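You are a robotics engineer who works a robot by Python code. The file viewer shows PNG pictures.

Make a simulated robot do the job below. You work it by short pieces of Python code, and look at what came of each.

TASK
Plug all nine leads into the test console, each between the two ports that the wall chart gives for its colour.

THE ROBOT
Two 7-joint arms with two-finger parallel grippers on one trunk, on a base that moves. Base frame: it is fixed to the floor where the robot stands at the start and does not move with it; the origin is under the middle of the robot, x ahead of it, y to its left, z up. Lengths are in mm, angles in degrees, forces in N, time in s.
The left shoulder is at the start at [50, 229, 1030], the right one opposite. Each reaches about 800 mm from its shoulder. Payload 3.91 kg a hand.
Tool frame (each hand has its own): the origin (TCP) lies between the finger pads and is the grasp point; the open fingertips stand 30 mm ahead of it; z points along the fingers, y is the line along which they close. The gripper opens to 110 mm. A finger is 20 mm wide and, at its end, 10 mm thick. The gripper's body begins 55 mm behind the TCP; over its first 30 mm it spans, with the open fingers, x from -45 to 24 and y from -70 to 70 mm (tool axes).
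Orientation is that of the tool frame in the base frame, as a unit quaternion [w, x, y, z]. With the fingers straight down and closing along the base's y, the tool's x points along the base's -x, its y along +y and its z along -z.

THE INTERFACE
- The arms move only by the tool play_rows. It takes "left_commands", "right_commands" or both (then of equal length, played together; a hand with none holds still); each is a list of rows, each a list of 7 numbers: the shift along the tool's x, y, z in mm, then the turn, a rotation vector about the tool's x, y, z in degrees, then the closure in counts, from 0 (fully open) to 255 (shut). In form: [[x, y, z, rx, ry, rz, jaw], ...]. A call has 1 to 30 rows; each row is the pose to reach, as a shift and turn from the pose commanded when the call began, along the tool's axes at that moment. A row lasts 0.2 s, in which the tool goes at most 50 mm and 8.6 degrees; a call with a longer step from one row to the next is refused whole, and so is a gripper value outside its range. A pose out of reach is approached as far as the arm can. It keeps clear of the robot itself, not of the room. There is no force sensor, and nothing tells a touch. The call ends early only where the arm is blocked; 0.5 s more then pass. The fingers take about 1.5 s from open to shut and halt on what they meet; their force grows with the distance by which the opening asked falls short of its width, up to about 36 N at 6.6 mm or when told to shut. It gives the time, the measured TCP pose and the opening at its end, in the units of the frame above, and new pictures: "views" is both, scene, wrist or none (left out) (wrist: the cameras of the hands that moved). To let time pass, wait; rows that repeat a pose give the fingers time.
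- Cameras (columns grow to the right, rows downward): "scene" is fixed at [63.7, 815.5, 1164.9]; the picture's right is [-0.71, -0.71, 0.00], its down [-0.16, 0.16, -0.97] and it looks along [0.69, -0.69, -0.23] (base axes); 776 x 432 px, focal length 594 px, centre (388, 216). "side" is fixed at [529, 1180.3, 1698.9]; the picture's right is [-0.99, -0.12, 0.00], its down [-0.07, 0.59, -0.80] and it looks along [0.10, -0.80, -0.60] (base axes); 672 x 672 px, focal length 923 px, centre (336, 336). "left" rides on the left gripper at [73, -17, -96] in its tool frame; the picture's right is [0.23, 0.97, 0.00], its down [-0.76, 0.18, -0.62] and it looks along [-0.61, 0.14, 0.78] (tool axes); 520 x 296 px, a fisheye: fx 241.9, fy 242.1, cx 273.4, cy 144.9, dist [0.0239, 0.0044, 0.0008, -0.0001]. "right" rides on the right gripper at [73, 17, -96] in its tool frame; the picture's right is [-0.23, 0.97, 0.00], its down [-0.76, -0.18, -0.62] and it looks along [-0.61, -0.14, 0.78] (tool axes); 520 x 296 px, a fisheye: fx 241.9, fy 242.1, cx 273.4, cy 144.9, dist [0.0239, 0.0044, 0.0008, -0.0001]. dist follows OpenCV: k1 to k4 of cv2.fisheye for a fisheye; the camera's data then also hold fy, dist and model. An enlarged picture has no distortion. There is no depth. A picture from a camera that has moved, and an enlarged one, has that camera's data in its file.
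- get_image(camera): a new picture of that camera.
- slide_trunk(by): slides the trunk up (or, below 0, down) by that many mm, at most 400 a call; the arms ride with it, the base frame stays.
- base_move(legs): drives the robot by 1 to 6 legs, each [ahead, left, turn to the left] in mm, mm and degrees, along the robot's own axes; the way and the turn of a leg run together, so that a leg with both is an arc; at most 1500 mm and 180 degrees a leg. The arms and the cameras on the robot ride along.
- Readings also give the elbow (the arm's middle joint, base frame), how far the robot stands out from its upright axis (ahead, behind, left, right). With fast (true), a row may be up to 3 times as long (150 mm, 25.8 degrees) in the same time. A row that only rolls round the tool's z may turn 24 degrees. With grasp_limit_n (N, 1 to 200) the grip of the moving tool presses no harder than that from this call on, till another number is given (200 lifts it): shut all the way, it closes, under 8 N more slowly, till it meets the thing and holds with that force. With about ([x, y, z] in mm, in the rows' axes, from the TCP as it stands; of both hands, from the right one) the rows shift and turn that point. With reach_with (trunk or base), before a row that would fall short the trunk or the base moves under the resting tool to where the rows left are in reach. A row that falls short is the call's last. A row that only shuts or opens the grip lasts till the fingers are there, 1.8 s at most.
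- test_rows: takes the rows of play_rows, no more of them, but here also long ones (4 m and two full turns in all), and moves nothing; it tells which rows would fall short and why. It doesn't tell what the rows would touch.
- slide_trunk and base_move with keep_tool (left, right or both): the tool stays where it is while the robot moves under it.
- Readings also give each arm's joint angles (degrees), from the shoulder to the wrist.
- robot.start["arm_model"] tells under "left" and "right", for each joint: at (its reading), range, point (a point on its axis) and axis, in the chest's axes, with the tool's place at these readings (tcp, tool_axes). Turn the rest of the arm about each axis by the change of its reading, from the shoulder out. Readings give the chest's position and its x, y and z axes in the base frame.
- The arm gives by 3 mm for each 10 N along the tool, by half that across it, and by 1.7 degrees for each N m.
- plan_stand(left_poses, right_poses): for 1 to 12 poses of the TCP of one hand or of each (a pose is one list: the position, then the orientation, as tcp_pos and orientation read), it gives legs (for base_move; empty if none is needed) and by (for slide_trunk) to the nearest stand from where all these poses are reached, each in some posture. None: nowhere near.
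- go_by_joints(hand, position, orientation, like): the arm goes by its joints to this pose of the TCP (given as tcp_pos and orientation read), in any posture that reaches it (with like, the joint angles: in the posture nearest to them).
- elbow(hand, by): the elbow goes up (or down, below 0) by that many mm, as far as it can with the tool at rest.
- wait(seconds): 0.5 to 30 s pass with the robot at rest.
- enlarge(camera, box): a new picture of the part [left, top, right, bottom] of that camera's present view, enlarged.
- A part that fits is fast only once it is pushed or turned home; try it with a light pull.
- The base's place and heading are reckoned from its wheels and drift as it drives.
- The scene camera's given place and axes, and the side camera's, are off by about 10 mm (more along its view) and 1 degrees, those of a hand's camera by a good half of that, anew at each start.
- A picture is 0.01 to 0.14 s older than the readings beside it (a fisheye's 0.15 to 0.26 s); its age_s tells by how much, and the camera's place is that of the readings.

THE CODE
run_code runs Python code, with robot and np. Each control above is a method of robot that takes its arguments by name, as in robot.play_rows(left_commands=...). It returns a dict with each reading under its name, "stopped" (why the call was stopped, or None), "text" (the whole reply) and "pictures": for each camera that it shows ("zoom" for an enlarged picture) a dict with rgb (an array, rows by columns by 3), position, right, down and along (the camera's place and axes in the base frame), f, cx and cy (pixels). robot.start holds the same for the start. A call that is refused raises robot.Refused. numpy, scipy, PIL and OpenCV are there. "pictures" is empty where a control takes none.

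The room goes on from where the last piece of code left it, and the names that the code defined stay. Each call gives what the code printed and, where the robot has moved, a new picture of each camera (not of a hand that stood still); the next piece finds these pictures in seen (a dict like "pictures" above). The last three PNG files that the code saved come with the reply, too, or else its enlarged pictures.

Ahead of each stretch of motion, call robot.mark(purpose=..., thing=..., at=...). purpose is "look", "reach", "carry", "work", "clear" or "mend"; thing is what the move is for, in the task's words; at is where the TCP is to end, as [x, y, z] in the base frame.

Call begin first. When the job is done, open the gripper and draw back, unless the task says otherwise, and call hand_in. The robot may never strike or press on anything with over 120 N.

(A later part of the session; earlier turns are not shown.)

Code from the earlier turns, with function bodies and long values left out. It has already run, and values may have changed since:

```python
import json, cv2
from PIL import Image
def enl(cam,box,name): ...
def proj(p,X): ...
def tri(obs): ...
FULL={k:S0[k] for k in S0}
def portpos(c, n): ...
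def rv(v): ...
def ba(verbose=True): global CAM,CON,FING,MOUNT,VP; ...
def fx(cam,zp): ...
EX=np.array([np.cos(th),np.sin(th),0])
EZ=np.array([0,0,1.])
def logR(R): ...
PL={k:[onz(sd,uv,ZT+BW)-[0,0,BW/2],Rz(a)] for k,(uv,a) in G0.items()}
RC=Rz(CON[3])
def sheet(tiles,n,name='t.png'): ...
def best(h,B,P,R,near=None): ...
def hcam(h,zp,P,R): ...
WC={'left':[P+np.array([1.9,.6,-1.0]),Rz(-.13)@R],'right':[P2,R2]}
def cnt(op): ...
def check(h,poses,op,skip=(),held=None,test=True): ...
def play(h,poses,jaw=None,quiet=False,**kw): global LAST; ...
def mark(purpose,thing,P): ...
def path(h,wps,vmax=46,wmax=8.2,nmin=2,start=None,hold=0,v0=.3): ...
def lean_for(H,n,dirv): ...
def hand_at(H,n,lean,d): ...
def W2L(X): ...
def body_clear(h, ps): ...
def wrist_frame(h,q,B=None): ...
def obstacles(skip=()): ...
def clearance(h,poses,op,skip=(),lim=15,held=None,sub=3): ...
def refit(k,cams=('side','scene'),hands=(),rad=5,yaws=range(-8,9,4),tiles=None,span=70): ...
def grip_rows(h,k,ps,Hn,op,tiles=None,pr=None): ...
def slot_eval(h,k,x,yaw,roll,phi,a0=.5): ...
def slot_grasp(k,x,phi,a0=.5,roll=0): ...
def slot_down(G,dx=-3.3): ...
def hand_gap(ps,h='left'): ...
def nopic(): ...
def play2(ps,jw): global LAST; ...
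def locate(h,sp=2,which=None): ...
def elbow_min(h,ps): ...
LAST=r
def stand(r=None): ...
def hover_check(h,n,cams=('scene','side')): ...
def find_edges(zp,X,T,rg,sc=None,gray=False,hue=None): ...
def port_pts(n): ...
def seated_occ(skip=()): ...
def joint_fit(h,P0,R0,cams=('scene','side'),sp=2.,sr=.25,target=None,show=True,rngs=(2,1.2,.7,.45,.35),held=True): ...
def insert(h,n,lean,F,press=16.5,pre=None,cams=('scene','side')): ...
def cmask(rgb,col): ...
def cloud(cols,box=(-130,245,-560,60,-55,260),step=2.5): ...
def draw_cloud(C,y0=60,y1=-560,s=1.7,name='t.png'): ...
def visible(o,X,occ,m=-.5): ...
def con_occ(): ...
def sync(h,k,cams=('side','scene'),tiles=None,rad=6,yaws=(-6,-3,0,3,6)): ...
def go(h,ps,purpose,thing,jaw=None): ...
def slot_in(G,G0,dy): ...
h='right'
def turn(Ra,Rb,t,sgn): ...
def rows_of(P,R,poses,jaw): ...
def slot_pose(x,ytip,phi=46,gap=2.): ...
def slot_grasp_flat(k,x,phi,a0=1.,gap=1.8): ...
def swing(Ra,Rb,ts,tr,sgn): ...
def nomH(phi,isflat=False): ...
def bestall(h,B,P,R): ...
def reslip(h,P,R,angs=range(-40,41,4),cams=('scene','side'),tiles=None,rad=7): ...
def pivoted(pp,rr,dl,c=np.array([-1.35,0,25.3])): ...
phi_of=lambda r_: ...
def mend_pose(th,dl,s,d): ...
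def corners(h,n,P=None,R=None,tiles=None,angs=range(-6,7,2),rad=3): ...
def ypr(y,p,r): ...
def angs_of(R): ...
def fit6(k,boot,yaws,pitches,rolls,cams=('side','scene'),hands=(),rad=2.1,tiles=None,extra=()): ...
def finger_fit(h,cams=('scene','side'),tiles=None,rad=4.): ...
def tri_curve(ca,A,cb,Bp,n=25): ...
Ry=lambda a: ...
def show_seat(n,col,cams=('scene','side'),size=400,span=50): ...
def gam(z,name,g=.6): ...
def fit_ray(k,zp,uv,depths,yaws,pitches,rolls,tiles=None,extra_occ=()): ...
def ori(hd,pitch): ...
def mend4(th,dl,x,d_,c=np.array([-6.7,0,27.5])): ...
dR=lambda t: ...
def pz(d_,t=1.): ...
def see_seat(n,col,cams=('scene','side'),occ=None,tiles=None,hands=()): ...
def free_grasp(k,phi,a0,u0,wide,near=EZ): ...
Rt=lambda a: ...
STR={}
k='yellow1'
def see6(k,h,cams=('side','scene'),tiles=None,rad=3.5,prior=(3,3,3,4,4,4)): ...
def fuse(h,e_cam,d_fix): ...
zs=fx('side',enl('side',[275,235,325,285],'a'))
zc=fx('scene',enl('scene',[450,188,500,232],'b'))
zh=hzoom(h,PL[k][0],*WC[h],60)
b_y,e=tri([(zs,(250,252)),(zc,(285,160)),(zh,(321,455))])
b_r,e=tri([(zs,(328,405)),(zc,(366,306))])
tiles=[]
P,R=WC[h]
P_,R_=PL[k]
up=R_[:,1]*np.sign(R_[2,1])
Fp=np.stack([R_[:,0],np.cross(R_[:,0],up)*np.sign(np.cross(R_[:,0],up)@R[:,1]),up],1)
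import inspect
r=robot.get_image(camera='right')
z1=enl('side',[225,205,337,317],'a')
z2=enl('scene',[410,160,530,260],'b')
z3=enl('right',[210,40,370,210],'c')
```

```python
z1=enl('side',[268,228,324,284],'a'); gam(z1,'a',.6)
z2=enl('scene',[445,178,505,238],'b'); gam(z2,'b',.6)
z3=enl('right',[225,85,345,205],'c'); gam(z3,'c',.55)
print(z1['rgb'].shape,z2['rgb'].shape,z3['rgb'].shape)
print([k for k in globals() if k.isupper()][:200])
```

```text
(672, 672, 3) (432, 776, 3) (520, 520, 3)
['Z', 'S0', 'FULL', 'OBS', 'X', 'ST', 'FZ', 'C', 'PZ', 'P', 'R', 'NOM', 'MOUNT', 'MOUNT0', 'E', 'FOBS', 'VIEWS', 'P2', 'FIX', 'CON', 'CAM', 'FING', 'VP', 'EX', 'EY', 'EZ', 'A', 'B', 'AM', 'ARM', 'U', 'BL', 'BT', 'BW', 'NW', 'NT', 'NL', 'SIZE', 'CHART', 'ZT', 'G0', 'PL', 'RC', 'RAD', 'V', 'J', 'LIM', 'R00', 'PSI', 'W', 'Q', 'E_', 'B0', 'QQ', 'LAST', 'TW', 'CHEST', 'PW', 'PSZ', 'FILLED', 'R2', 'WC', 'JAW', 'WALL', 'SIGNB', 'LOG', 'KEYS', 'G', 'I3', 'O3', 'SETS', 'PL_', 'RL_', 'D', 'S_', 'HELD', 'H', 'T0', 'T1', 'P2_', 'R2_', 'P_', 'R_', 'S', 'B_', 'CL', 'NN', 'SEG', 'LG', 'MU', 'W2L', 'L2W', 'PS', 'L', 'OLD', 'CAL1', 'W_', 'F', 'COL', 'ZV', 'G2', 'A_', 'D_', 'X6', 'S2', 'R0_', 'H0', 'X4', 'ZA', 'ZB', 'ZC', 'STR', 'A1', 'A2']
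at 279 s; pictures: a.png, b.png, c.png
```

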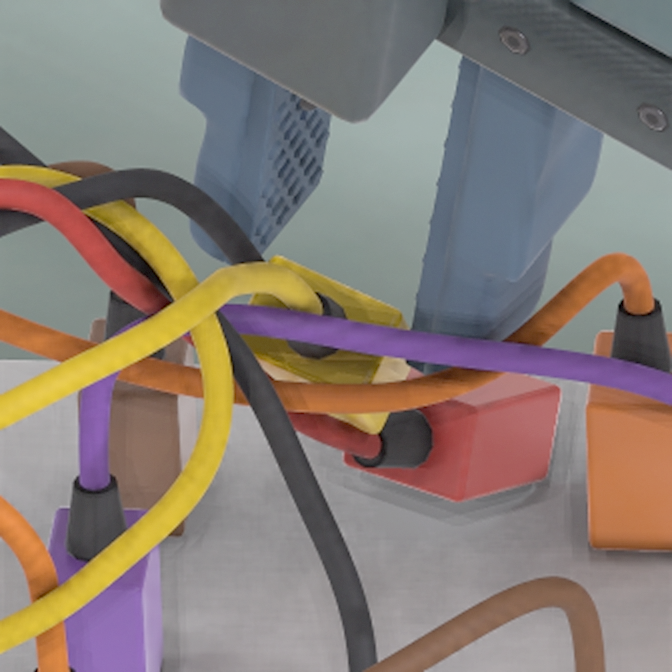

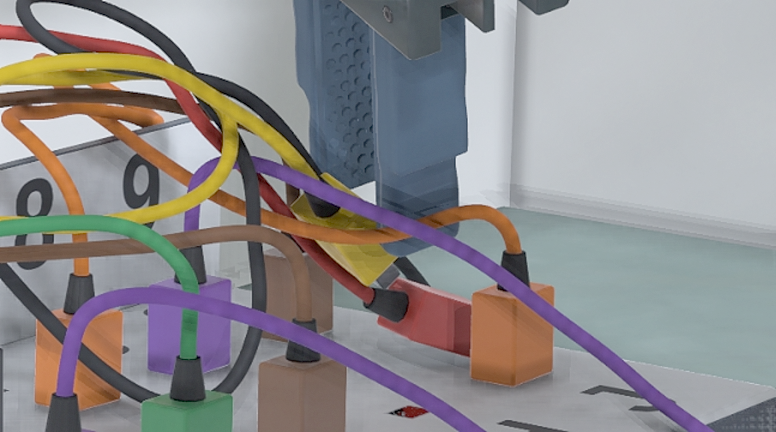

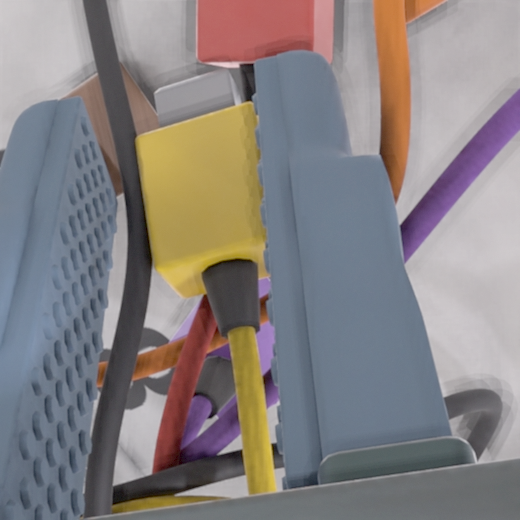

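```python
from scipy.optimize import least_squares
ca=fx('side',z1); cb=fx('scene',z2); cc=hcam('right',z3,*WC['right'])
def show_curve(name,out):
    P,R=WC['right']; Pp,Rp=PL['yellow1']
    print(name)
    for X,e in out: print('  L',np.round(W2L(X),1),'tool',np.round(R.T@(X-P),1),'plug',np.round(Rp.T@(X-Pp),1),'e %.1f'%e)
k1_sc=[(200,80),(230,92),(260,110),(285,135),(305,160),(322,182)]
k1_side=[(60,205),(100,188),(140,180),(180,190),(215,220),(245,255),(262,275)]
k1_hand=[(95,0),(112,80),(127,150),(138,220),(137,290),(122,370),(103,450),(98,510)]
show_curve('K1 scene/side',tri_curve(cb,k1_sc,ca,k1_side))
show_curve('K1 scene/hand',tri_curve(cb,k1_sc+[(405,263),(420,280)],cc,k1_hand))
show_curve('K1 side/hand',tri_curve(ca,k1_side[2:],cc,k1_hand))
or_sc=[(105,125),(160,165),(220,200),(280,222),(340,235),(385,235),(420,225),(450,213),(480,212),(503,228)]
or_side=[(0,322),(80,355),(170,378),(260,393),(330,398),(400,392),(470,375),(530,335),(580,285),(615,262),(636,285)]
show_curve('orange',tri_curve(cb,or_sc,ca,or_side))
pu_sc=[(193,190),(215,165),(260,163),(300,180),(350,203),(400,223),(460,248),(520,290)]
pu_side=[(95,420),(105,360),(130,330),(225,318),(300,325),(400,343),(500,355),(600,370),(672,390)]
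show_curve('purple',tri_curve(cb,pu_sc,ca,pu_side))
ye_sc=[(230,115),(260,133),(290,160),(312,185)]
ye_side=[(130,345),(190,305),(230,280),(270,275),(295,288),(312,308)]
ye_hand=[(262,490),(252,410),(242,335)]
show_curve('yellow',tri_curve(cb,ye_sc,ca,ye_side))
print(FING)
```

```text
K1 scene/side
  L [  68.9 -344.6   78.5] tool [-41.3 -21.6 -14.2] plug [-51.2  -1.  -27. ] e 0.0
  L [  47.4 -328.    80.3] tool [-45.4   2.8 -25.4] plug [-64.3  -1.   -3.1] e 0.0
  L [  63.8 -365.1   68. ] tool [-24.  -21.7   1.9] plug [-28.8   6.3 -25.2] e 0.0
  L [  54.1 -363.1   62.7] tool [-22.7 -10.9   4.3] plug [-26.6   5.4 -14.3] e 0.0
  L [  52.7 -370.7   54.9] tool [-17.5 -10.1  14. ] plug [-15.7   5.2 -12.9] e 0.0
  L [  51.3 -376.9   48.1] tool [-13.2  -9.1  22.2] plug [ -6.5   4.9 -11.4] e 0.0
K1 scene/hand
  L [  69.8 -349.7   74.8] tool [-38.2 -23.3  -8.9] plug [-44.9  -0.8 -28.2] e 7.0
  L [  64.7 -352.4   74.6] tool [-33.6 -19.7  -8.5] plug [-42.6   2.8 -24.2] e 0.1
  L [  60.1 -359.8   69.3] tool [-26.6 -16.9  -1.8] plug [-33.5   5.4 -20.7] e 0.1
  L [  56.2 -365.9   62.1] tool [-21.3 -13.5   6.3] plug [-24.1   5.9 -16.8] e 0.1
  L [  53.5 -371.8   54.6] tool [-16.9 -11.1  14.7] plug [-14.7   5.4 -13.8] e 0.0
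  L [  52.  -377.9   47.8] tool [-12.7 -10.   22.9] plug [ -5.6   5.  -12.3] e 0.0
  L [  48.9 -412.8   20.4] tool [ 11.9 -12.   60. ] plug [ 38.8   8.6 -11.5] e 2.7
  L [  47.8 -414.1   16.9] tool [ 12.6 -10.5  63.5] plug [42.1  7.4 -9.9] e 8.5
K1 side/hand
  L [  63.4 -353.2   75.4] tool [-32.2 -19.1  -9.2] plug [-42.6   4.3 -23.5] e 0.0
  L [  59.  -360.7   69.5] tool [-25.3 -16.3  -1.9] plug [-33.    6.6 -20. ] e 0.0
  L [  55.3 -367.2   61.1] tool [-20.1 -12.9   7.5] plug [-22.4   6.3 -16. ] e 0.0
  L [  52.4 -375.4   50.7] tool [-14.2 -10.3  19.5] plug [ -9.3   5.4 -12.7] e 0.0
  L [  51.1 -383.7   42.6] tool [-8.6 -9.8 29.7] plug [  2.3   5.3 -11.6] e 0.0
orange
  L [  79.6 -320.2   70.5] tool [-69.  -19.4 -13.7] plug [-64.2 -25.5 -27.3] e 4.9
  L [  83.2 -348.7   54.1] tool [-50.3 -28.2  12.1] plug [-32.2 -21.1 -34. ] e 3.0
  L [  75.8 -364.5   41.8] tool [-36.4 -23.9  27.8] plug [-12.  -17.  -28.3] e 0.0
  L [  51.4 -357.7   40.3] tool [-31.5   0.3  22.6] plug [-15.5 -12.   -3.7] e 0.1
  L [  33.3 -359.2   39.2] tool [-22.3  16.   21.1] plug [-13.3  -4.4  12.7] e 0.1
  L [  21.5 -362.5   40.4] tool [-13.8  24.8  19.2] plug [-11.4   3.3  22.2] e 0.1
  L [  14.2 -367.8   43.1] tool [-5.4 28.3 17.3] plug [-9.2 11.3 26.5] e 0.1
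  L [   8.8 -373.5   46.2] tool [ 2.7 30.  15.5] plug [-6.8 19.  28.9] e 0.0
  L [   4.8 -381.6   45.6] tool [11.4 30.6 18.3] plug [-0.3 25.2 30.3] e 0.1
  L [   0.6 -386.5   41.2] tool [16.4 33.8 23.4] plug [ 6.4 26.8 34. ] e 0.0
purple
  L [  68.7 -342.1   49.2] tool [-50.5 -11.6  11.8] plug [-33.5 -22.4 -17.5] e 0.1
  L [  65.1 -346.8   55.7] tool [-43.3 -12.2   6.9] plug [-34.3 -13.7 -17.5] e 0.0
  L [  50.4 -346.5   58.3] tool [-36.3  -0.    1.9] plug [-35.9  -6.1  -4.8] e 0.1
  L [  41.6 -352.1   54. ] tool [-28.5   6.9   6.4] plug [-28.6  -2.    2.9] e 0.0
  L [  28.7 -356.6   48.9] tool [-20.1  18.   10.5] plug [-21.6   2.5  14.8] e 0.0
  L [  16.3 -361.4   44.5] tool [-11.4  28.5  14.1] plug [-14.8   7.5  26. ] e 0.1
  L [  -1.1 -363.1   40.1] tool [-3.2 44.4 15.8] plug [-10.2  12.7  42.7] e 0.0
  L [  -4.8 -386.4   24.8] tool [14.7 43.5 37.5] plug [17.4 17.8 43.8] e 1.3
yellow
  L [  49.5 -331.1   73.5] tool [-45.3   1.9 -17.7] plug [-57.5  -4.5  -4. ] e 0.0
  L [  47.9 -342.5   67.3] tool [-36.4   1.   -8.2] plug [-44.8  -1.3  -3.9] e 0.0
  L [  49.6 -359.1   57.2] tool [-25.4  -3.7   7.2] plug [-25.8   1.1  -7.4] e 0.0
  L [  52.9 -374.6   47.4] tool [-16.   -9.5  22.3] plug [ -7.8   2.4 -12.1] e 0.1
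[ 9.62  0.6  29.96]
at 279 s; pictures: none, as the robot has not moved
```

```python
k='yellow1'; h='right'
B0=stand()
for phi in (40,44,48,52):
    G,Hn=free_grasp(k,phi,2,-2,True)
    l=lean_for(Hn,'B',-EX); S=hand_at(Hn,'B',l,10); S2=hand_at(Hn,'B',l,-30)
    print(phi,'z',np.round(RC.T@G[1][:,2],2),'grasp',bestall(h,B0,*G),'| B',best(h,B0,*S)[:2],'body',round(body_clear(h,[S])),'z',np.round(RC.T@S[1][:,2],2), 'turn %.0f'%np.degrees(np.linalg.norm(logR(S[1]@G[1].T))))
    for db in (-50,-100):
        Bb=np.array(B0,float).copy(); Bb[:2]+=EX[:2]*db
        print('     base',db,best(h,Bb,*G)[0],best(h,Bb,*S)[0])
    print('     ',clearance(h,[G],24,skip=(k,)))
```

```text
40 z [ 0.3  -0.02 -0.95] grasp 23 [ 104   53 -120  120   70  -64    0] | 13 [  40   46  -43  120 -131  101  159] | B (np.float64(14.99439012514705), array([ 24.35,  -8.01, -70.4 , 102.18, -27.2 , -99.47,  63.55])) body 21 z [ 0.77 -0.   -0.64] turn 79
     base -50 35.004245495642735 19.269561355393222
     base -100 44.52832777709858 20.601877569056654
      {('finger', 'plugJ'): (12.1, 0), ('finger', 'plug9'): (7.5, 0), ('finger', 'red1'): (8.8, 0)}
44 z [ 0.28 -0.08 -0.96] grasp 24 [ 102   51 -118  119   70  -69    1] | 9 [  46   46  -50  119 -131  103  162] | B (np.float64(16.403588015974435), array([  74.87,   -6.6 , -106.47,  102.03,   29.84,  -98.3 ,  113.66])) body 31 z [ 0.72 -0.   -0.69] turn 79
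     base -50 36.219634487719375 19.978140752182014
     base -100 42.52430592395254 20.56273039399653
      {('finger', 'plugJ'): (12.5, 0), ('finger', 'plug9'): (7.8, 0), ('finger', 'red1'): (9.4, 0)}
48 z [ 0.26 -0.15 -0.95] grasp 26 [ 105   46 -121  118   72  -71    4] | 7 [  47   43  -51  118 -133  108  163] | B (np.float64(17.623282654474295), array([  73.95,   -5.35, -103.27,  101.58,   32.56,  -97.38,  110.43])) body 42 z [ 0.67 -0.   -0.74] turn 79
     base -50 37.68880223892819 20.45809161357174
     base -100 40.54160243041338 20.48302456180741
      {('finger', 'plugJ'): (13.0, 0), ('finger', 'plug9'): (7.9, 0), ('finger', 'red1'): (9.9, 0)}
52 z [ 0.24 -0.21 -0.95] grasp 27 [ 103   44 -118  116   72  -77    4] | 5 [  52   42  -57  116 -132  109  166] | B (np.float64(18.241872474797262), array([  72.84,   -4.29, -100.03,  100.83,   35.29,  -96.76,  107.08])) body 54 z [ 0.62 -0.   -0.79] turn 79
     base -50 35.62742915504943 20.582908492793877
     base -100 37.404970952690704 20.337952305796932
      {('finger', 'plugJ'): (13.2, 0), ('finger', 'plug9'): (8.1, 0), ('finger', 'red1'): (10.6, 0)}
at 279 s; pictures: none, as the robot has not moved
```

```python
def pframe(k,wide=True,near=EZ):
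    P_,R_=PL[k]; a=R_[:,0]; u=R_[:,1] if wide else R_[:,2]; u=u*np.sign(u@near); return P_,a,u
def by_corner(k,phi,a_,u_,s_,op,wide=True,side=-1):
    """hand pose with the inner rear tip corner of the finger on tool side `side` at (a,u,s); s along the tool's y"""
    G_,_=free_grasp(k,phi,0,0,wide); R=G_[1]; P_,a,u=pframe(k,wide)
    c=P_+a_*a+u_*u+s_*R[:,1]
    return c-R@np.array([-9.62,side*op/2,30]),R
def corner_now(k,P,R,op,wide=True):
    P_,a,u=pframe(k,wide); s=free_grasp(k,45,0,0,wide)[0][1][:,1]
    return [np.round([(P+R@[-9.62,sd*op/2,30]-P_)@v for v in(a,u,s)],1) for sd in(-1,1)]
print(corner_now(k,*WC[h],24), LAST['right_opening'])
w1=by_corner(k,56,-.5,10.5,-13.5,24); wA=by_corner(k,46,-6,11.5,-8,24)
ps=path(h,[w1,wA],vmax=8,wmax=5,hold=3)
for p in ps: print(corner_now(k,*p,24))
check(h,ps,24,skip=(k,))
```

```text
[array([  2.2,   4.4, -13.9]), array([ 0.9,  2.6, 10. ])] 23.9
[array([  1.9,   5.7, -14.1]), array([0.8, 4.3, 9.9])]
[array([  0.9,   8.2, -14.2]), array([0.4, 7.5, 9.8])]
[array([ -0.9,  10.9, -13.1]), array([-0.8, 10.9, 10.9])]
[array([ -3.1,  11.7, -10.9]), array([-3. , 11.8, 13.1])]
[array([-4.8, 11.7, -9.2]), array([-4.7, 11.8, 14.8])]
[array([-5.7, 11.6, -8.3]), array([-5.7, 11.6, 15.7])]
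[array([-6. , 11.5, -8. ]), array([-6. , 11.5, 16. ])]
[array([-6. , 11.5, -8. ]), array([-6. , 11.5, 16. ])]
[array([-6. , 11.5, -8. ]), array([-6. , 11.5, 16. ])]
[array([-6. , 11.5, -8. ]), array([-6. , 11.5, 16. ])]
10 rows; ik: min margin 22, max step 5, end [ 106   52 -119  122   72  -72    1], none at []
  clear: {('finger', 'plugJ'): (9.0, 9), ('finger', 'plug9'): (13.4, 0)}
  test: every row is in reach
at 279 s; pictures: scene, side
```

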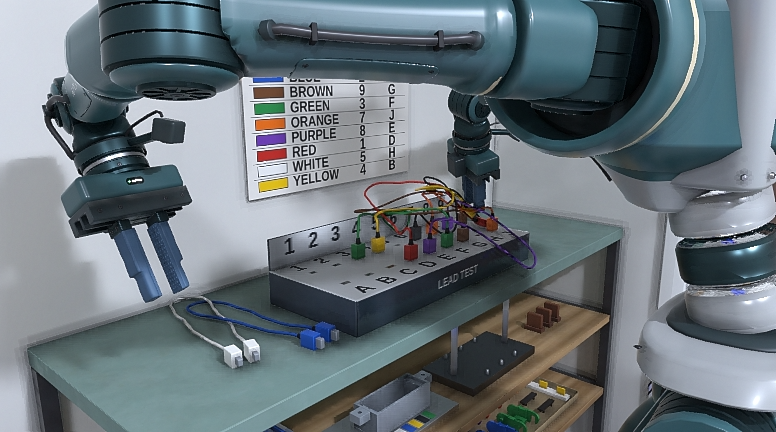

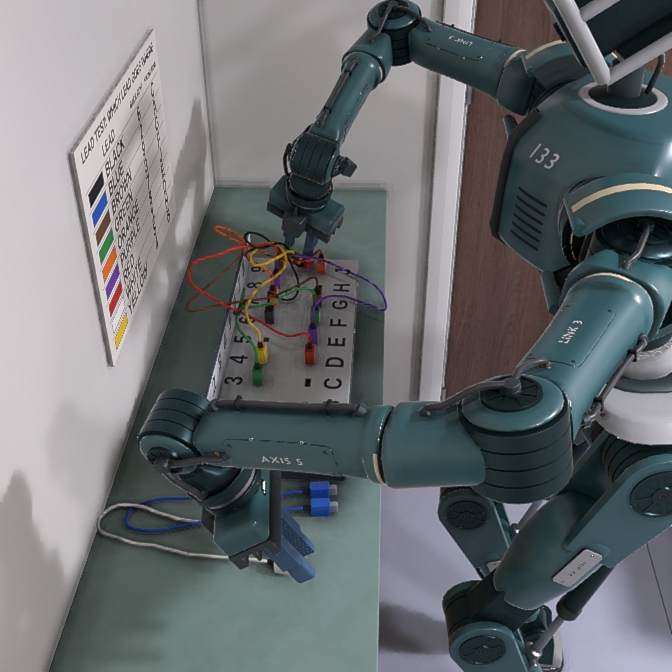

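```python
go(h,ps[:-1],'reach','yellow lead')
tl=[]
f_,hh=see6(k,h,tiles=tl,rad=5.6,prior=(4,4,4,8,8,8))
z1=enl('side',[268,228,324,284],'a'); gam(z1,'a',.6)
z3=enl('right',[225,85,345,205],'c'); gam(z3,'c',.55)
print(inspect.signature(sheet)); sheet(tl,'b')
```

```text
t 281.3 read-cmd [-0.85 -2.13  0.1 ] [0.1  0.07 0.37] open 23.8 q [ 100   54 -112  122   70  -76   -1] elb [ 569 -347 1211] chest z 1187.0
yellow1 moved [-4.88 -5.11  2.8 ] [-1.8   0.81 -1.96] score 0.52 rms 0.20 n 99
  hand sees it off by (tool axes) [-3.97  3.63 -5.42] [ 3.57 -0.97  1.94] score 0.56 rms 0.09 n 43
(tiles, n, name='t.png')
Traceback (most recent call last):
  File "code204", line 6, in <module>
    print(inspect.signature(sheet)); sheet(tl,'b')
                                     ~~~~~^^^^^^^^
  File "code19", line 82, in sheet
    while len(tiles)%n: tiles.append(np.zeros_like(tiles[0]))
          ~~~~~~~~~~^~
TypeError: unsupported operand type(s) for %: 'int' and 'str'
at 281 s; pictures: scene, right, side, a.png, c.png
```

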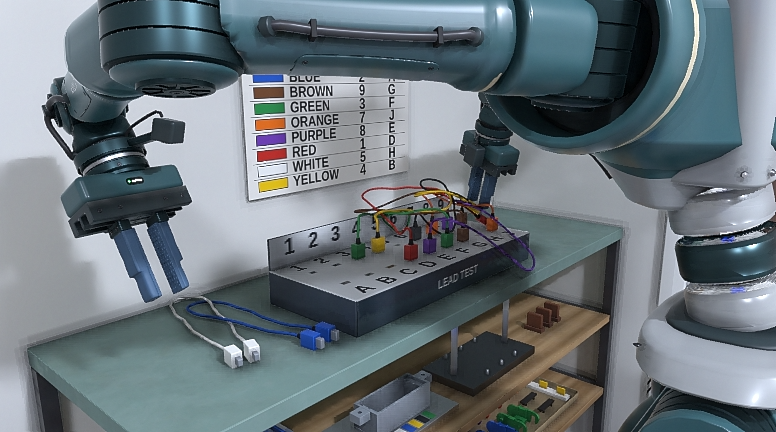

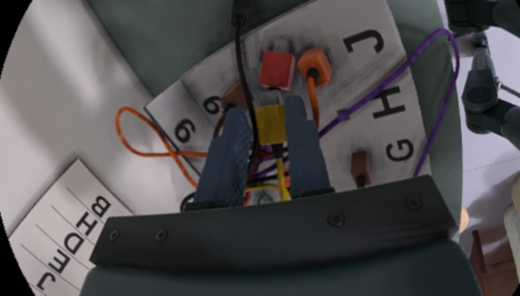

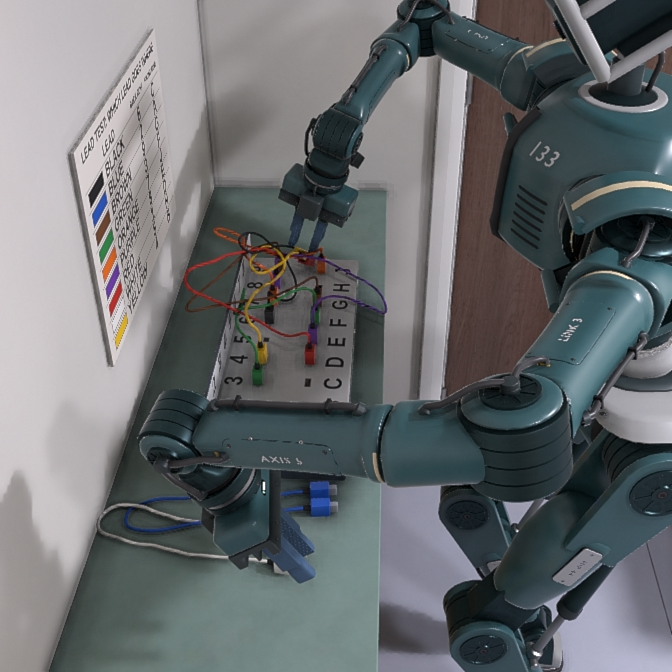

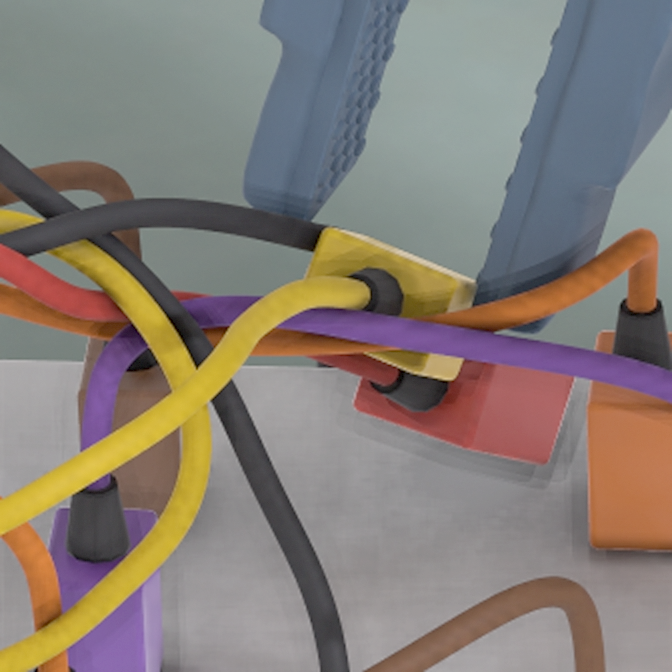

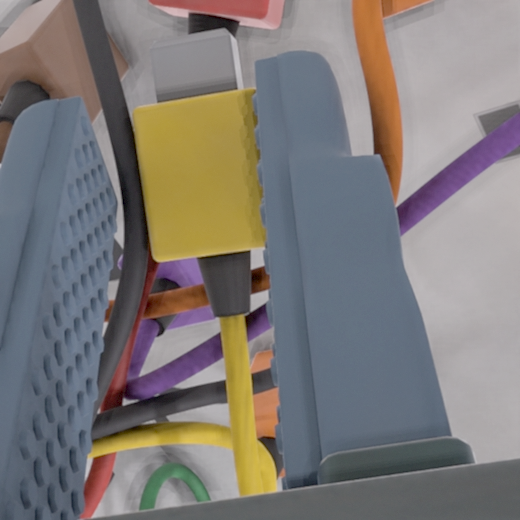

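```python
z2=enl('scene',[445,178,505,238],'b'); gam(z2,'b',.6)
tl=[]
print(finger_fit(h,tiles=tl))
ca=fx('side',z1); cb=fx('scene',z2); cc=hcam('right',z3,*WC['right'])
X,e=tri([(ca,(368,292)),(cc,(233,316))]); print(W2L(X),e)
sheet(tl,2,'a.png')
```

```text
fingers seen - cmd [-0.79 -0.95  0.01] score 92.3 of 179
[-0.79 -0.95  0.01]
[  34.84 -358.03   56.58] [1.0, 1.0]
at 281 s; pictures: b.png, a.png
```

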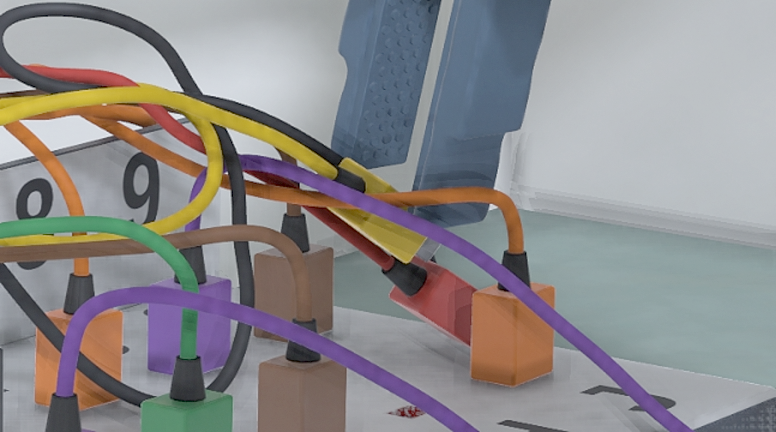

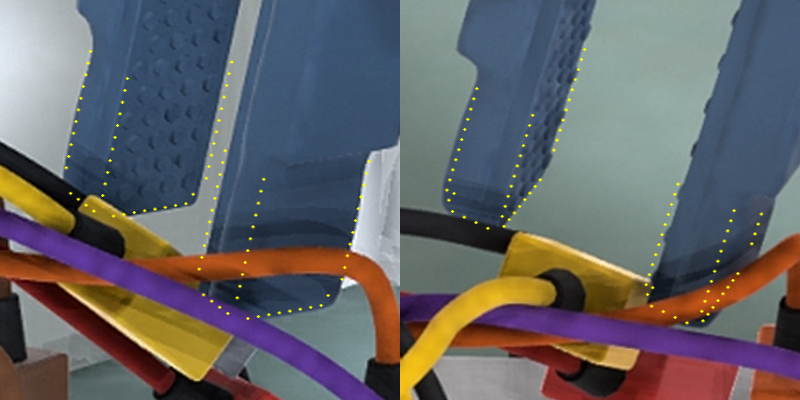

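```python
WC[h][0]=WC[h][0]+np.array([-.8,-1.,0])
cc=hcam('right',z3,*WC['right'])
X,e=tri([(ca,(368,292)),(cc,(233,316)),(cb,(338,173))]); print(W2L(X),e)
tl=[]
fit6(k,X,[-96,-91,-86,-81],[32,37,42,47],[103,110,117],hands=(h,),rad=2.8,tiles=tl)
sheet(tl,3,'a.png')
print(corner_now(k,*WC[h],24))
k1_sc=[(205,100),(240,112),(275,130),(305,148),(330,164)]
k1_side=[(20,240),(80,222),(140,212),(200,210),(260,222),(318,237)]
k1_hand=[(88,0),(110,80),(128,150),(135,220),(133,270),(120,330),(100,395)]
show_curve('K1 scene/hand',tri_curve(cb,k1_sc,cc,k1_hand))
show_curve('K1 side/hand',tri_curve(ca,k1_side[2:],cc,k1_hand))
or_sc=[(160,155),(220,180),(280,195),(340,200),(385,200),(420,197),(460,195),(495,200),(512,225)]
or_side=[(0,298),(80,322),(170,338),(260,345),(330,340),(400,330),(470,318),(530,300),(580,275),(630,243),(643,270)]
show_curve('orange',tri_curve(cb,or_sc,ca,or_side))
```

```text
[  34.52 -358.74   55.97] [0.6, 0.9, 0.4]
yellow1 [  33.47 -376.2    42.94] ypr [-94.4  33.7 106.7] low 82.2 score 0.79 rms 0.15 n 147
[array([ -1.8,   5.1, -13.7]), array([-1.1,  4. , 10.2])]
K1 scene/hand
  L [  67.6 -351.6   67. ] tool [-44.4 -29.   17.7] plug [-37.6  -5.1 -30.1] e 12.6
  L [  61.7 -355.3   67.3] tool [-39.1 -24.7  16.3] plug [-34.   -1.  -25.8] e 4.6
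  L [  55.6 -360.4   64.4] tool [-32.4 -19.9  18.1] plug [-27.5   1.4 -21. ] e 0.2
  L [  50.3 -367.    59.1] tool [-24.7 -15.4  22.4] plug [-18.6   2.3 -16.7] e 0.0
  L [  46.4 -373.2   54.2] tool [-17.6 -12.3  26.7] plug [-10.2   2.9 -13.8] e 0.0
K1 side/hand
  L [  62.2 -356.3   66.8] tool [-38.3 -25.4  17.1] plug [-33.   -1.  -26.5] e 4.7
  L [  56.3 -359.3   67.3] tool [-33.6 -21.   15.3] plug [-30.1   3.  -22. ] e 0.0
  L [  49.3 -367.6   60.7] tool [-23.7 -15.1  20.7] plug [-18.8   4.3 -16.3] e 0.0
  L [  43.  -381.2   50.3] tool [ -9.1 -10.3  30.5] plug [ -1.1   4.9 -12.1] e 0.0
orange
  L [  83.3 -349.2   57. ] tool [-51.9 -39.7  31.2] plug [-35.9 -19.8 -41.6] e 3.8
  L [  74.4 -362.3   47.8] tool [-36.9 -32.7  39.2] plug [-18.9 -17.6 -35. ] e 0.0
  L [  51.7 -357.8   47.6] tool [-34.1 -10.6  32.7] plug [-19.9 -11.8 -12.6] e 0.0
  L [  33.8 -359.5   48.5] tool [-26.9   4.9  27.2] plug [-16.9  -3.8   3.2] e 0.0
  L [  21.2 -361.6   50. ] tool [-21.   15.4  22.7] plug [-14.5   2.9  14. ] e 0.1
  L [  12.6 -364.8   51.4] tool [-15.2  21.9  19.4] plug [-11.6   8.7  20.6] e 0.1
  L [   5.3 -372.6   51.6] tool [-5.6 26.1 18.1] plug [-4.5 15.3 25. ] e 0.0
  L [   0.2 -381.5   49.6] tool [ 4.4 28.8 19.7] plug [ 4.6 19.8 27.6] e 0.0
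  L [  -0.5 -389.2   41.7] tool [11.8 29.6 28. ] plug [15.4 17.5 27.9] e 0.0
at 281 s; pictures: a.png
```

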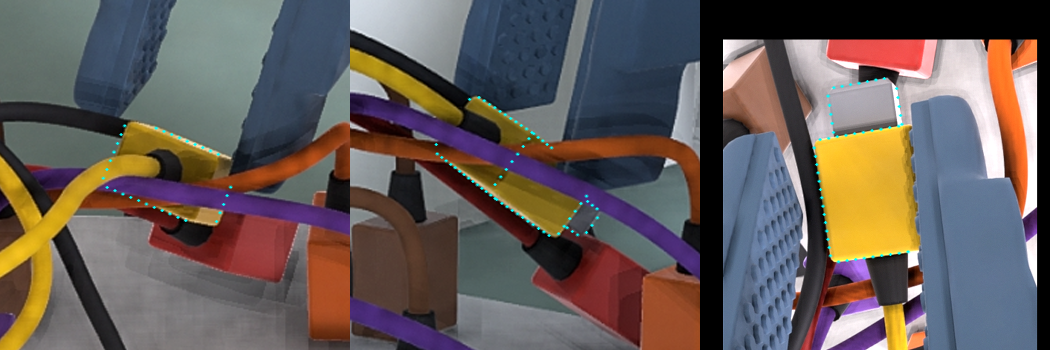

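```python
def front_pose(k,phi,a_,u_,s_,op,roll):
    P,R=by_corner(k,phi,a_,u_,s_,op,side=1); c=P+R@np.array([-9.62,op/2,30]); P_,a,u=pframe(k)
    Rr=max([rv(a*roll*sg) for sg in(1,-1)],key=lambda Q:-(Q@R[:,1])@u); return c+Rr@(P-c),Rr@R
wa=front_pose(k,39,-2,4.5,10.2,24,11); wb=front_pose(k,40,-6.5,4.5,9.5,21,11); wc=front_pose(k,42,-7.5,1.5,9.3,21,0); wd=front_pose(k,43,-7.5,-4,9.3,21,0)
p1=path(h,[wa],vmax=8,wmax=5); p2=path(h,[wb],vmax=3,wmax=5,start=wa,nmin=3); p3=path(h,[wc,wd],vmax=5,wmax=4,start=wb,hold=2)
ps=p1+p2+p3; jw=[cnt(24)]*len(p1)+[cnt(20.95)]*(len(p2)+len(p3))
for p,j in zip(ps,jw): print(corner_now(k,*p,110*(1-j/255)))
check(h,ps,24,skip=(k,),test=False)
```

```text
[array([ -1.9,   5.6, -13.7]), array([-1.2,  4. , 10.2])]
[array([ -1.9,   6.9, -13.6]), array([-1.5,  4.2, 10.2])]
[array([ -2. ,   8.2, -13.5]), array([-1.8,  4.4, 10.2])]
[array([ -2. ,   8.9, -13.4]), array([-2. ,  4.5, 10.2])]
[array([ -2. ,   9.1, -13.4]), array([-2. ,  4.5, 10.2])]
[array([ -2.7,   8.7, -11.7]), array([-2.7,  4.7,  8.8])]
[array([ -4.1,   8.7, -11.5]), array([-4.1,  4.7,  9.1])]
[array([ -5.5,   8.6, -11.3]), array([-5.5,  4.6,  9.3])]
[array([ -6.3,   8.5, -11.1]), array([-6.3,  4.5,  9.4])]
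[array([ -6.5,   8.5, -11.1]), array([-6.5,  4.5,  9.5])]
[array([ -6.5,   8.3, -11. ]), array([-6.5,  4.7,  9.6])]
[array([ -6.6,   7.8, -10.9]), array([-6.6,  4.9,  9.9])]
[array([ -6.7,   6.5, -10.9]), array([-6.7,  4.9, 10. ])]
[array([ -7.1,   4. , -11.2]), array([-7.1,  3.6,  9.8])]
[array([ -7.5,   0.3, -11.7]), array([-7.5,  0.4,  9.2])]
[array([ -7.5,  -2.2, -11.7]), array([-7.5, -2.2,  9.3])]
[array([ -7.5,  -3.6, -11.7]), array([-7.5, -3.6,  9.3])]
[array([ -7.5,  -4. , -11.7]), array([-7.5, -4. ,  9.3])]
[array([ -7.5,  -4. , -11.7]), array([-7.5, -4. ,  9.3])]
[array([ -7.5,  -4. , -11.7]), array([-7.5, -4. ,  9.3])]
20 rows; ik: min margin 19, max step 4, end [  96   47 -108  116   73  -84    0], none at []
  clear: {('finger', 'plugJ'): (8.8, 2)}
at 281 s; pictures: none, as the robot has not moved
```

```python
sel=[1,2,4,5,6,8,9,11,12,13,14,15,16,17,17,17]
go(h,[ps[i] for i in sel],'reach','yellow lead',[jw[i] for i in sel])
z1=enl('side',[268,228,324,284],'a'); gam(z1,'a',.6)
z2=enl('scene',[445,178,505,238],'b'); gam(z2,'b',.6)
z3=enl('right',[225,85,345,205],'c'); gam(z3,'c',.55)
```

```text
t 284.6 read-cmd [-1.31 -2.49  1.11] [0.53 0.14 0.34] open 22.0 q [ 101   47 -113  117   76  -81    0] elb [ 596 -318 1219] chest z 1184.5
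at 285 s; pictures: scene, right, side, a.png, b.png, c.png
```

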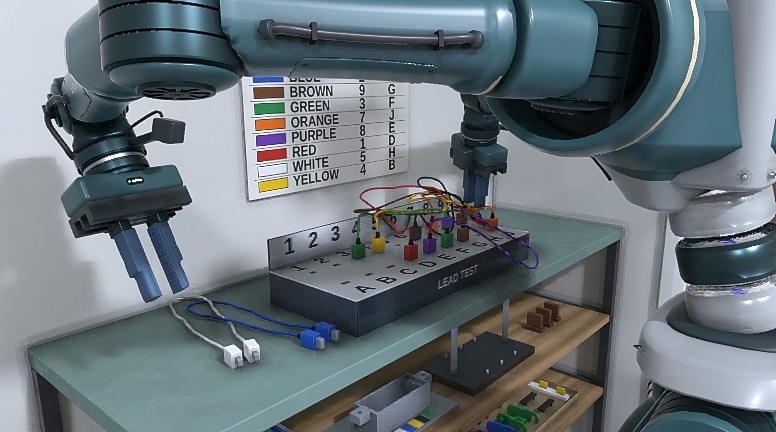

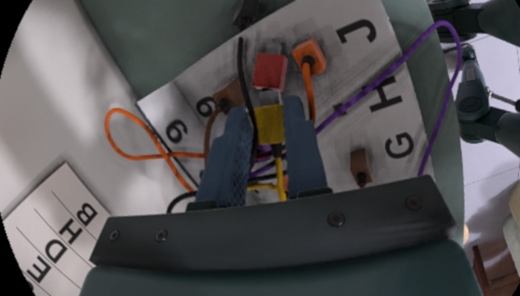

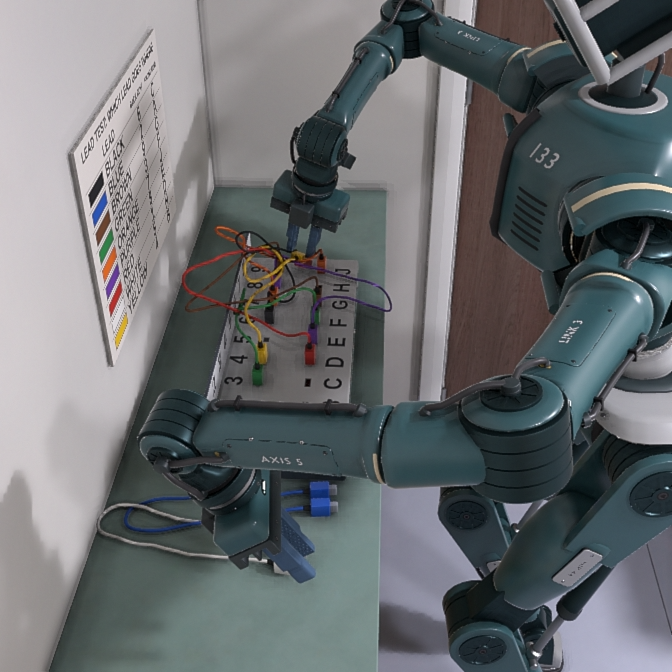

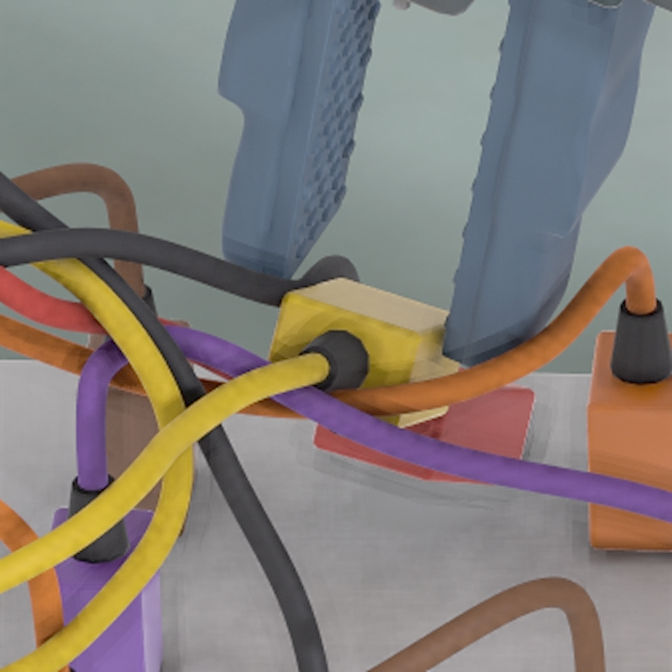

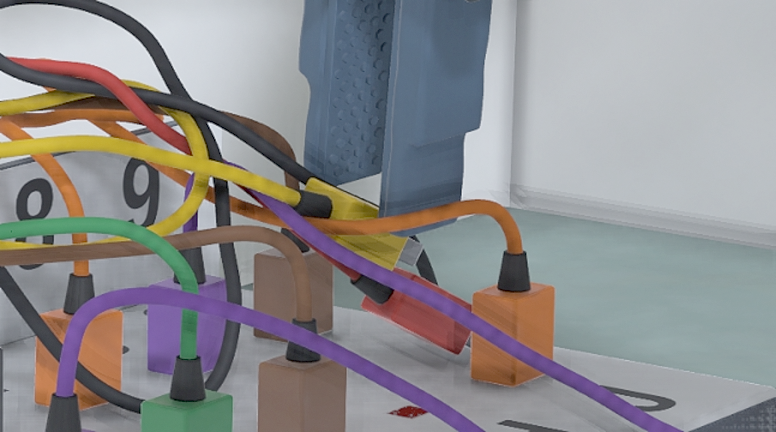

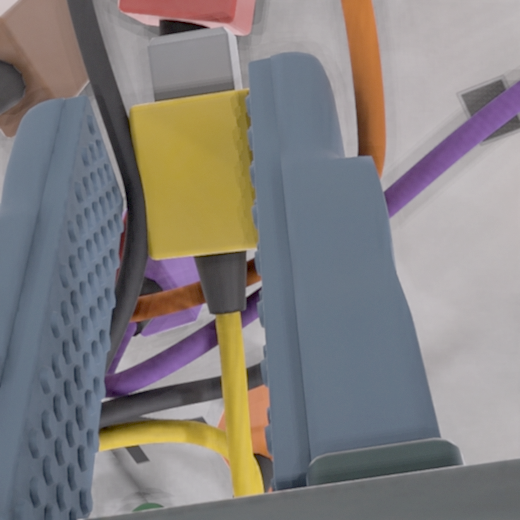

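```python
P,R=WC[h]
w1=by_corner(k,42,-8,14,-13,27); wH=by_corner(k,38,20,17,3,2)
p1=[(P,R)]; p2=path(h,[w1,wH],vmax=11,wmax=5,hold=2)
jw=[cnt(27)]+[cnt(27) if corner_now(k,*p,27)[0][1]<12 else cnt(2) for p in p2]
for p,j in zip(p1+p2,jw): print(corner_now(k,*p,110*(1-j/255)))
check(h,p2,27,skip=(k,),test=False)
```

```text
[array([ -7.5,  -4. , -14.7]), array([-7.5, -4. , 12.3])]
[array([ -8.4,  -1.1, -14.5]), array([-8.4, -1.1, 12.5])]
[array([ -9.8,   5.2, -14.1]), array([-9.8,  5.2, 12.9])]
[array([-7.7, 14.2, -0.4]), array([-7.7, 14.2,  1.6])]
[array([ 0.7, 17.9,  1. ]), array([ 0.7, 17.9,  3. ])]
[array([ 9.9, 18.5,  2. ]), array([ 9.9, 18.5,  4. ])]
[array([15.9, 17.8,  2.6]), array([15.9, 17.8,  4.6])]
[array([19. , 17.2,  2.9]), array([19. , 17.2,  4.9])]
[array([20., 17.,  3.]), array([20., 17.,  5.])]
[array([20., 17.,  3.]), array([20., 17.,  5.])]
[array([20., 17.,  3.]), array([20., 17.,  5.])]
10 rows; ik: min margin 22, max step 3, end [ 109   55 -123  122   75  -72   -3], none at []
  clear: {('finger', 'plugJ'): (5.8, 9)}
at 285 s; pictures: none, as the robot has not moved
```

```python
jw[3]=cnt(27)
mark('mend','yellow lead',wH[0]); play(h,p1,cnt(27),quiet=True); play(h,p2,jw[1:])
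z1=enl('side',[268,228,324,284],'a'); gam(z1,'a',.6)
z2=enl('scene',[445,178,505,238],'b'); gam(z2,'b',.6)
z3=enl('right',[200,40,380,220],'c'); gam(z3,'c',.55)
```

```text
t 287.6 read-cmd [ 0.39 -0.58 -1.02] [-0.05  0.2   0.24] open 0.2 q [ 100   58 -113  122   73  -77   -5] elb [ 555 -361 1209] chest z 1184.5
at 288 s; pictures: scene, right, side, a.png, b.png, c.png
```

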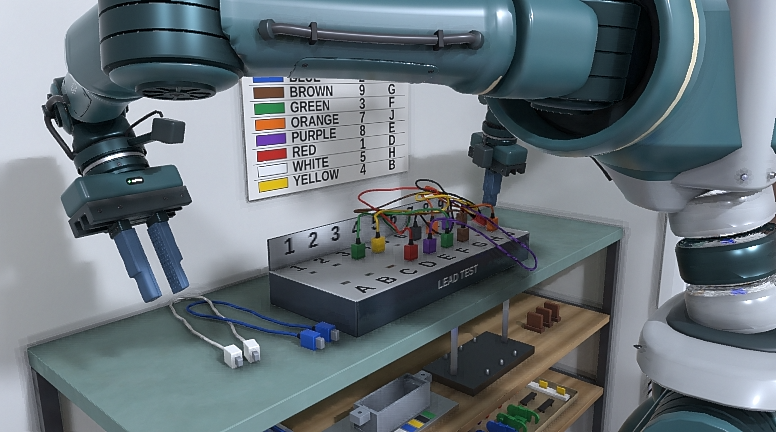

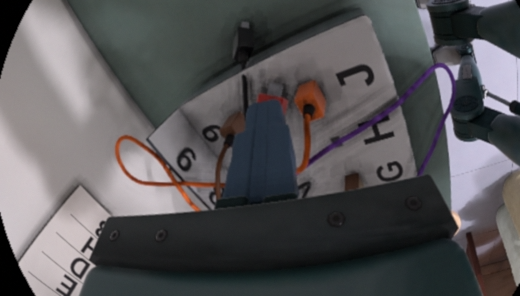

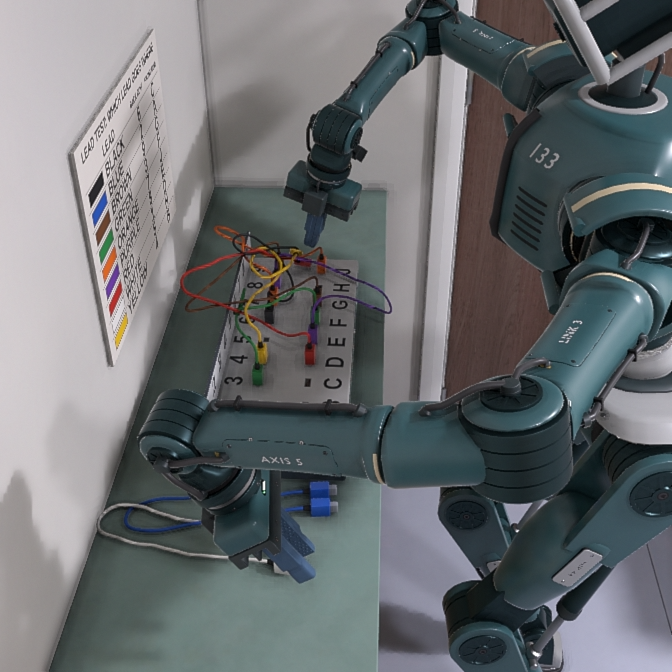

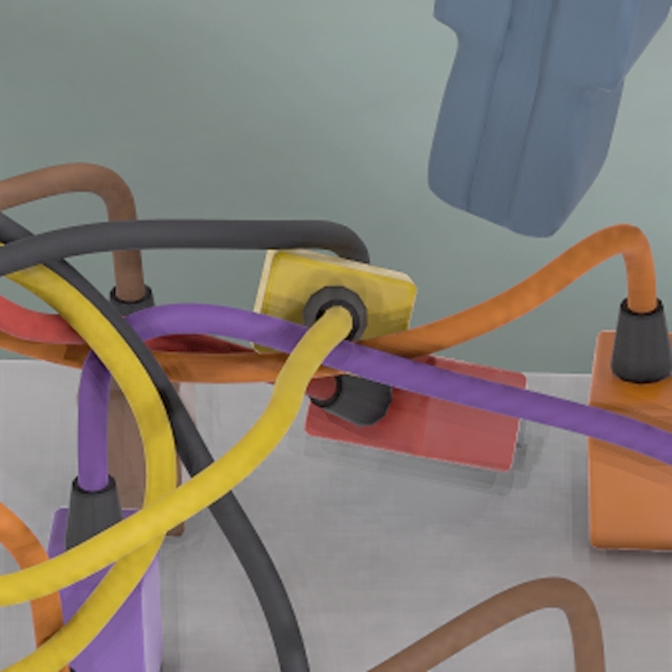

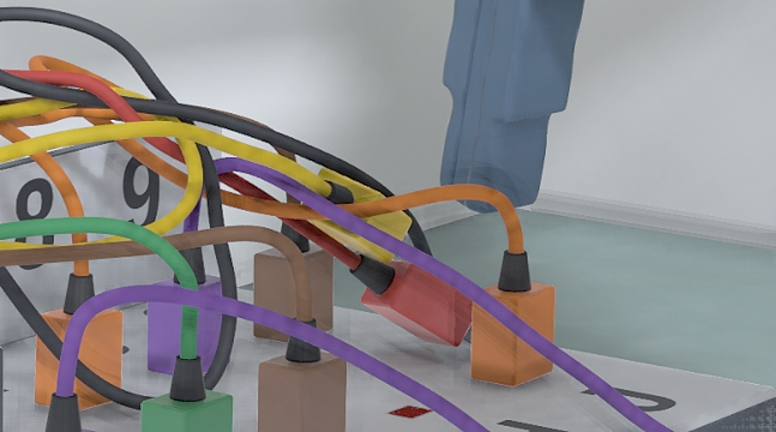

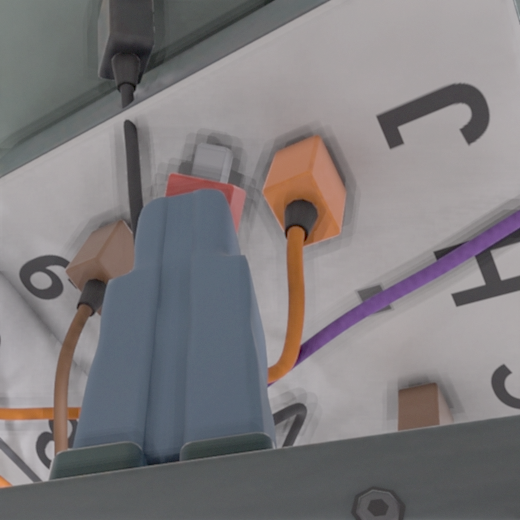

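```python
d=finger_fit(h); 
ca=fx('side',z1); cb=fx('scene',z2)
X,e=tri([(ca,(337,317)),(cb,(328,188))]); print(W2L(X),e)
Xr,e=tri([(ca,(322,388)),(cb,(360,265))]); print(W2L(Xr),e)
tl=[]
fit6('red1',Xr,[-125,-118,-111,-104],[27,33,39,45],[95,102,109],rad=2.1,tiles=tl)
fit6(k,X,[-96,-91,-86,-81],[28,33,38,43],[92,99,106],rad=2.1,tiles=tl)
sheet(tl,2,'a.png')
print(corner_now(k,*WC[h],0))
k1_sc=[(180,108),(220,118),(260,131),(300,146),(340,165),(370,183),(400,208),(418,238)]
k1_side=[(0,260),(60,243),(130,235),(200,233),(270,233),(320,236),(345,244),(357,260),(360,290)]
show_curve('K1',tri_curve(cb,k1_sc,ca,k1_side))
or_sc=[(160,172),(220,198),(280,210),(340,210),(385,203),(420,195),(460,192),(495,200),(512,225)]
or_side=[(0,340),(80,357),(170,366),(260,368),(330,358),(400,345),(470,322),(530,292),(580,262),(625,238),(642,270)]
show_curve('orange',tri_curve(cb,or_sc,ca,or_side))
```

```text
fingers seen - cmd [ 0.4   1.5  -0.86] score 51.2 of 146
[  38.42 -360.34   50.77] [0.2, 0.2]
[  43.34 -383.89   24.94] [0.3, 0.3]
red1 [  32.68 -399.46   14.7 ] ypr [-124.7   31.4   88.7] low 56.0 score 0.62 rms 0.19 n 97
yellow1 [  41.34 -378.4    40.09] ypr [-78.5  28.6 106. ] low 80.8 score 0.67 rms 0.16 n 105
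[array([14.1, 18.4, 18.4]), array([14.1, 18.4, 18.4])]
K1
  L [  74.8 -344.1   70.3] tool [-77.8 -39.4   9.3] plug [-40.4   1.5 -39.7] e 0.0
  L [  67.1 -351.5   67.5] tool [-68.5 -33.7  11.4] plug [-33.4   4.4 -31.6] e 0.1
  L [  59.4 -359.    63.8] tool [-59.2 -27.9  14.3] plug [-26.1   6.6 -23.2] e 0.0
  L [  51.6 -366.5   59.5] tool [-49.9 -21.9  17.6] plug [-18.4   8.4 -14.7] e 0.0
  L [  35.7 -361.9   57.3] tool [-49.4  -5.3  15.9] plug [-23.3   7.5   1.4] e 0.0
  L [  40.3 -383.3   48.3] tool [-31.  -13.6  28.2] plug [ 0.2  9.6 -0.9] e 0.0
  L [  41.2 -399.5   38.4] tool [-16.4 -16.9  40. ] plug [19.2  9.1  0.5] e 0.4
  L [  51.1 -424.6   24.4] tool [  3.5 -30.1  58.8] plug [48.9  7.5 -5.8] e 0.0
orange
  L [  83.  -348.1   52. ] tool [-77.6 -43.8  29.3] plug [-27.1 -13.7 -43.3] e 2.2
  L [  72.4 -359.7   43.6] tool [-63.7 -35.4  36.7] plug [-14.2 -12.8 -31. ] e 0.1
  L [  51.9 -358.3   43.4] tool [-58.6 -15.9  32.3] plug [-17.9  -9.3 -11. ] e 0.0
  L [  33.9 -359.8   45.7] tool [-51.4  -0.3  26.4] plug [-19.7  -2.8   5.8] e 0.0
  L [  21.5 -362.1   48.9] tool [-45.2   9.8  21. ] plug [-20.8   3.6  17.1] e 0.1
  L [  13.3 -365.8   51.6] tool [-38.8  15.6  17.1] plug [-19.8   9.5  24.5] e 0.1
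  L [   6.3 -374.    52.1] tool [-28.9  19.6  16.2] plug [-13.7  15.3  31.1] e 0.0
  L [   2.2 -384.7   48.7] tool [-17.6  21.   19.9] plug [-3.2 18.7 35.9] e 0.0
  L [  -0.3 -389.4   41.6] tool [-12.7  23.7  26.9] plug [ 4.  15.5 40. ] e 0.0
at 288 s; pictures: a.png
```

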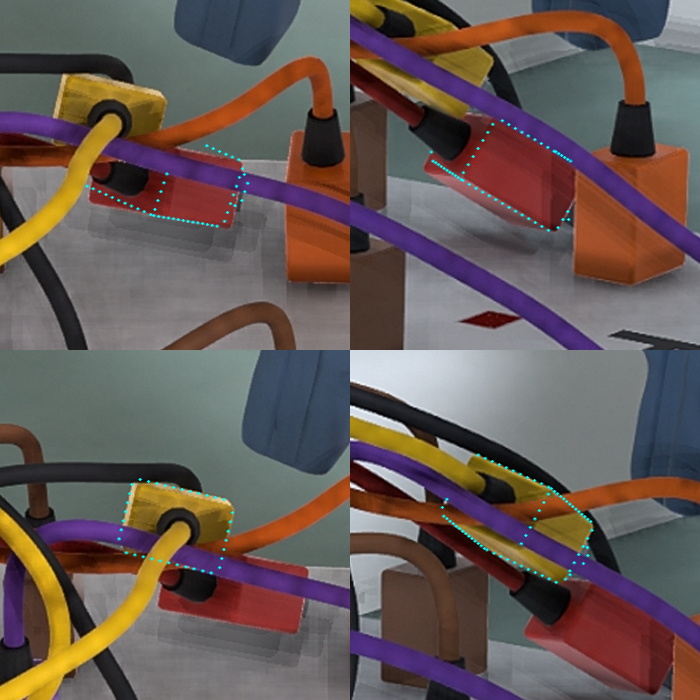

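```python
tl=[]
fit6(k,X,[-88,-85,-82,-79],[32,35,38,41],[95,99,103],rad=1.4,tiles=tl)
fit6('red1',Xr,[-122,-118,-114,-110],[27,31,35],[92,97,102],rad=1.4,tiles=tl)
sheet(tl,2,'a.png')
print(corner_now(k,*WC[h],0))
Pp,Rp=PL[k]; print('red1 corners in yellow frame'); 
P_,R_=PL['red1']
for a in(-12,12):
    for b in(-7,7):
        for c in(-10,10): print(np.round(Rp.T@(P_+R_@[a,b,c]-Pp),1),end=' ')
    print()
for n in('J','9'): print(n,Rp.T@(portpos(CON,n)+EZ*24-Pp),Rp.T@(portpos(CON,n)+EZ*34-Pp))
```

```text
yellow1 [  41.13 -377.92   40.15] ypr [-79.6  28.9 105.5] low 80.9 score 0.66 rms 0.19 n 106
red1 [  34.43 -399.73   13.25] ypr [-110.1   33.4   87.2] low 53.8 score 0.64 rms 0.15 n 108
[array([14.9, 18.6, 17.9]), array([14.9, 18.6, 17.9])]
red1 corners in yellow frame
[ 24.7 -17.8  -1.6] [ 15.9 -16.9  16.3] [25.2 -3.8 -2.1] [16.3 -2.9 15.8] 
[ 46.2 -18.2   9.1] [ 37.3 -17.3  27. ] [46.7 -4.2  8.6] [37.8 -3.3 26.5] 
J [16.88  2.61 43.51] [12.05 11.04 41.16]
9 [ 24.01 -12.3  -24.78] [ 19.19  -3.86 -27.13]
at 288 s; pictures: a.png
```

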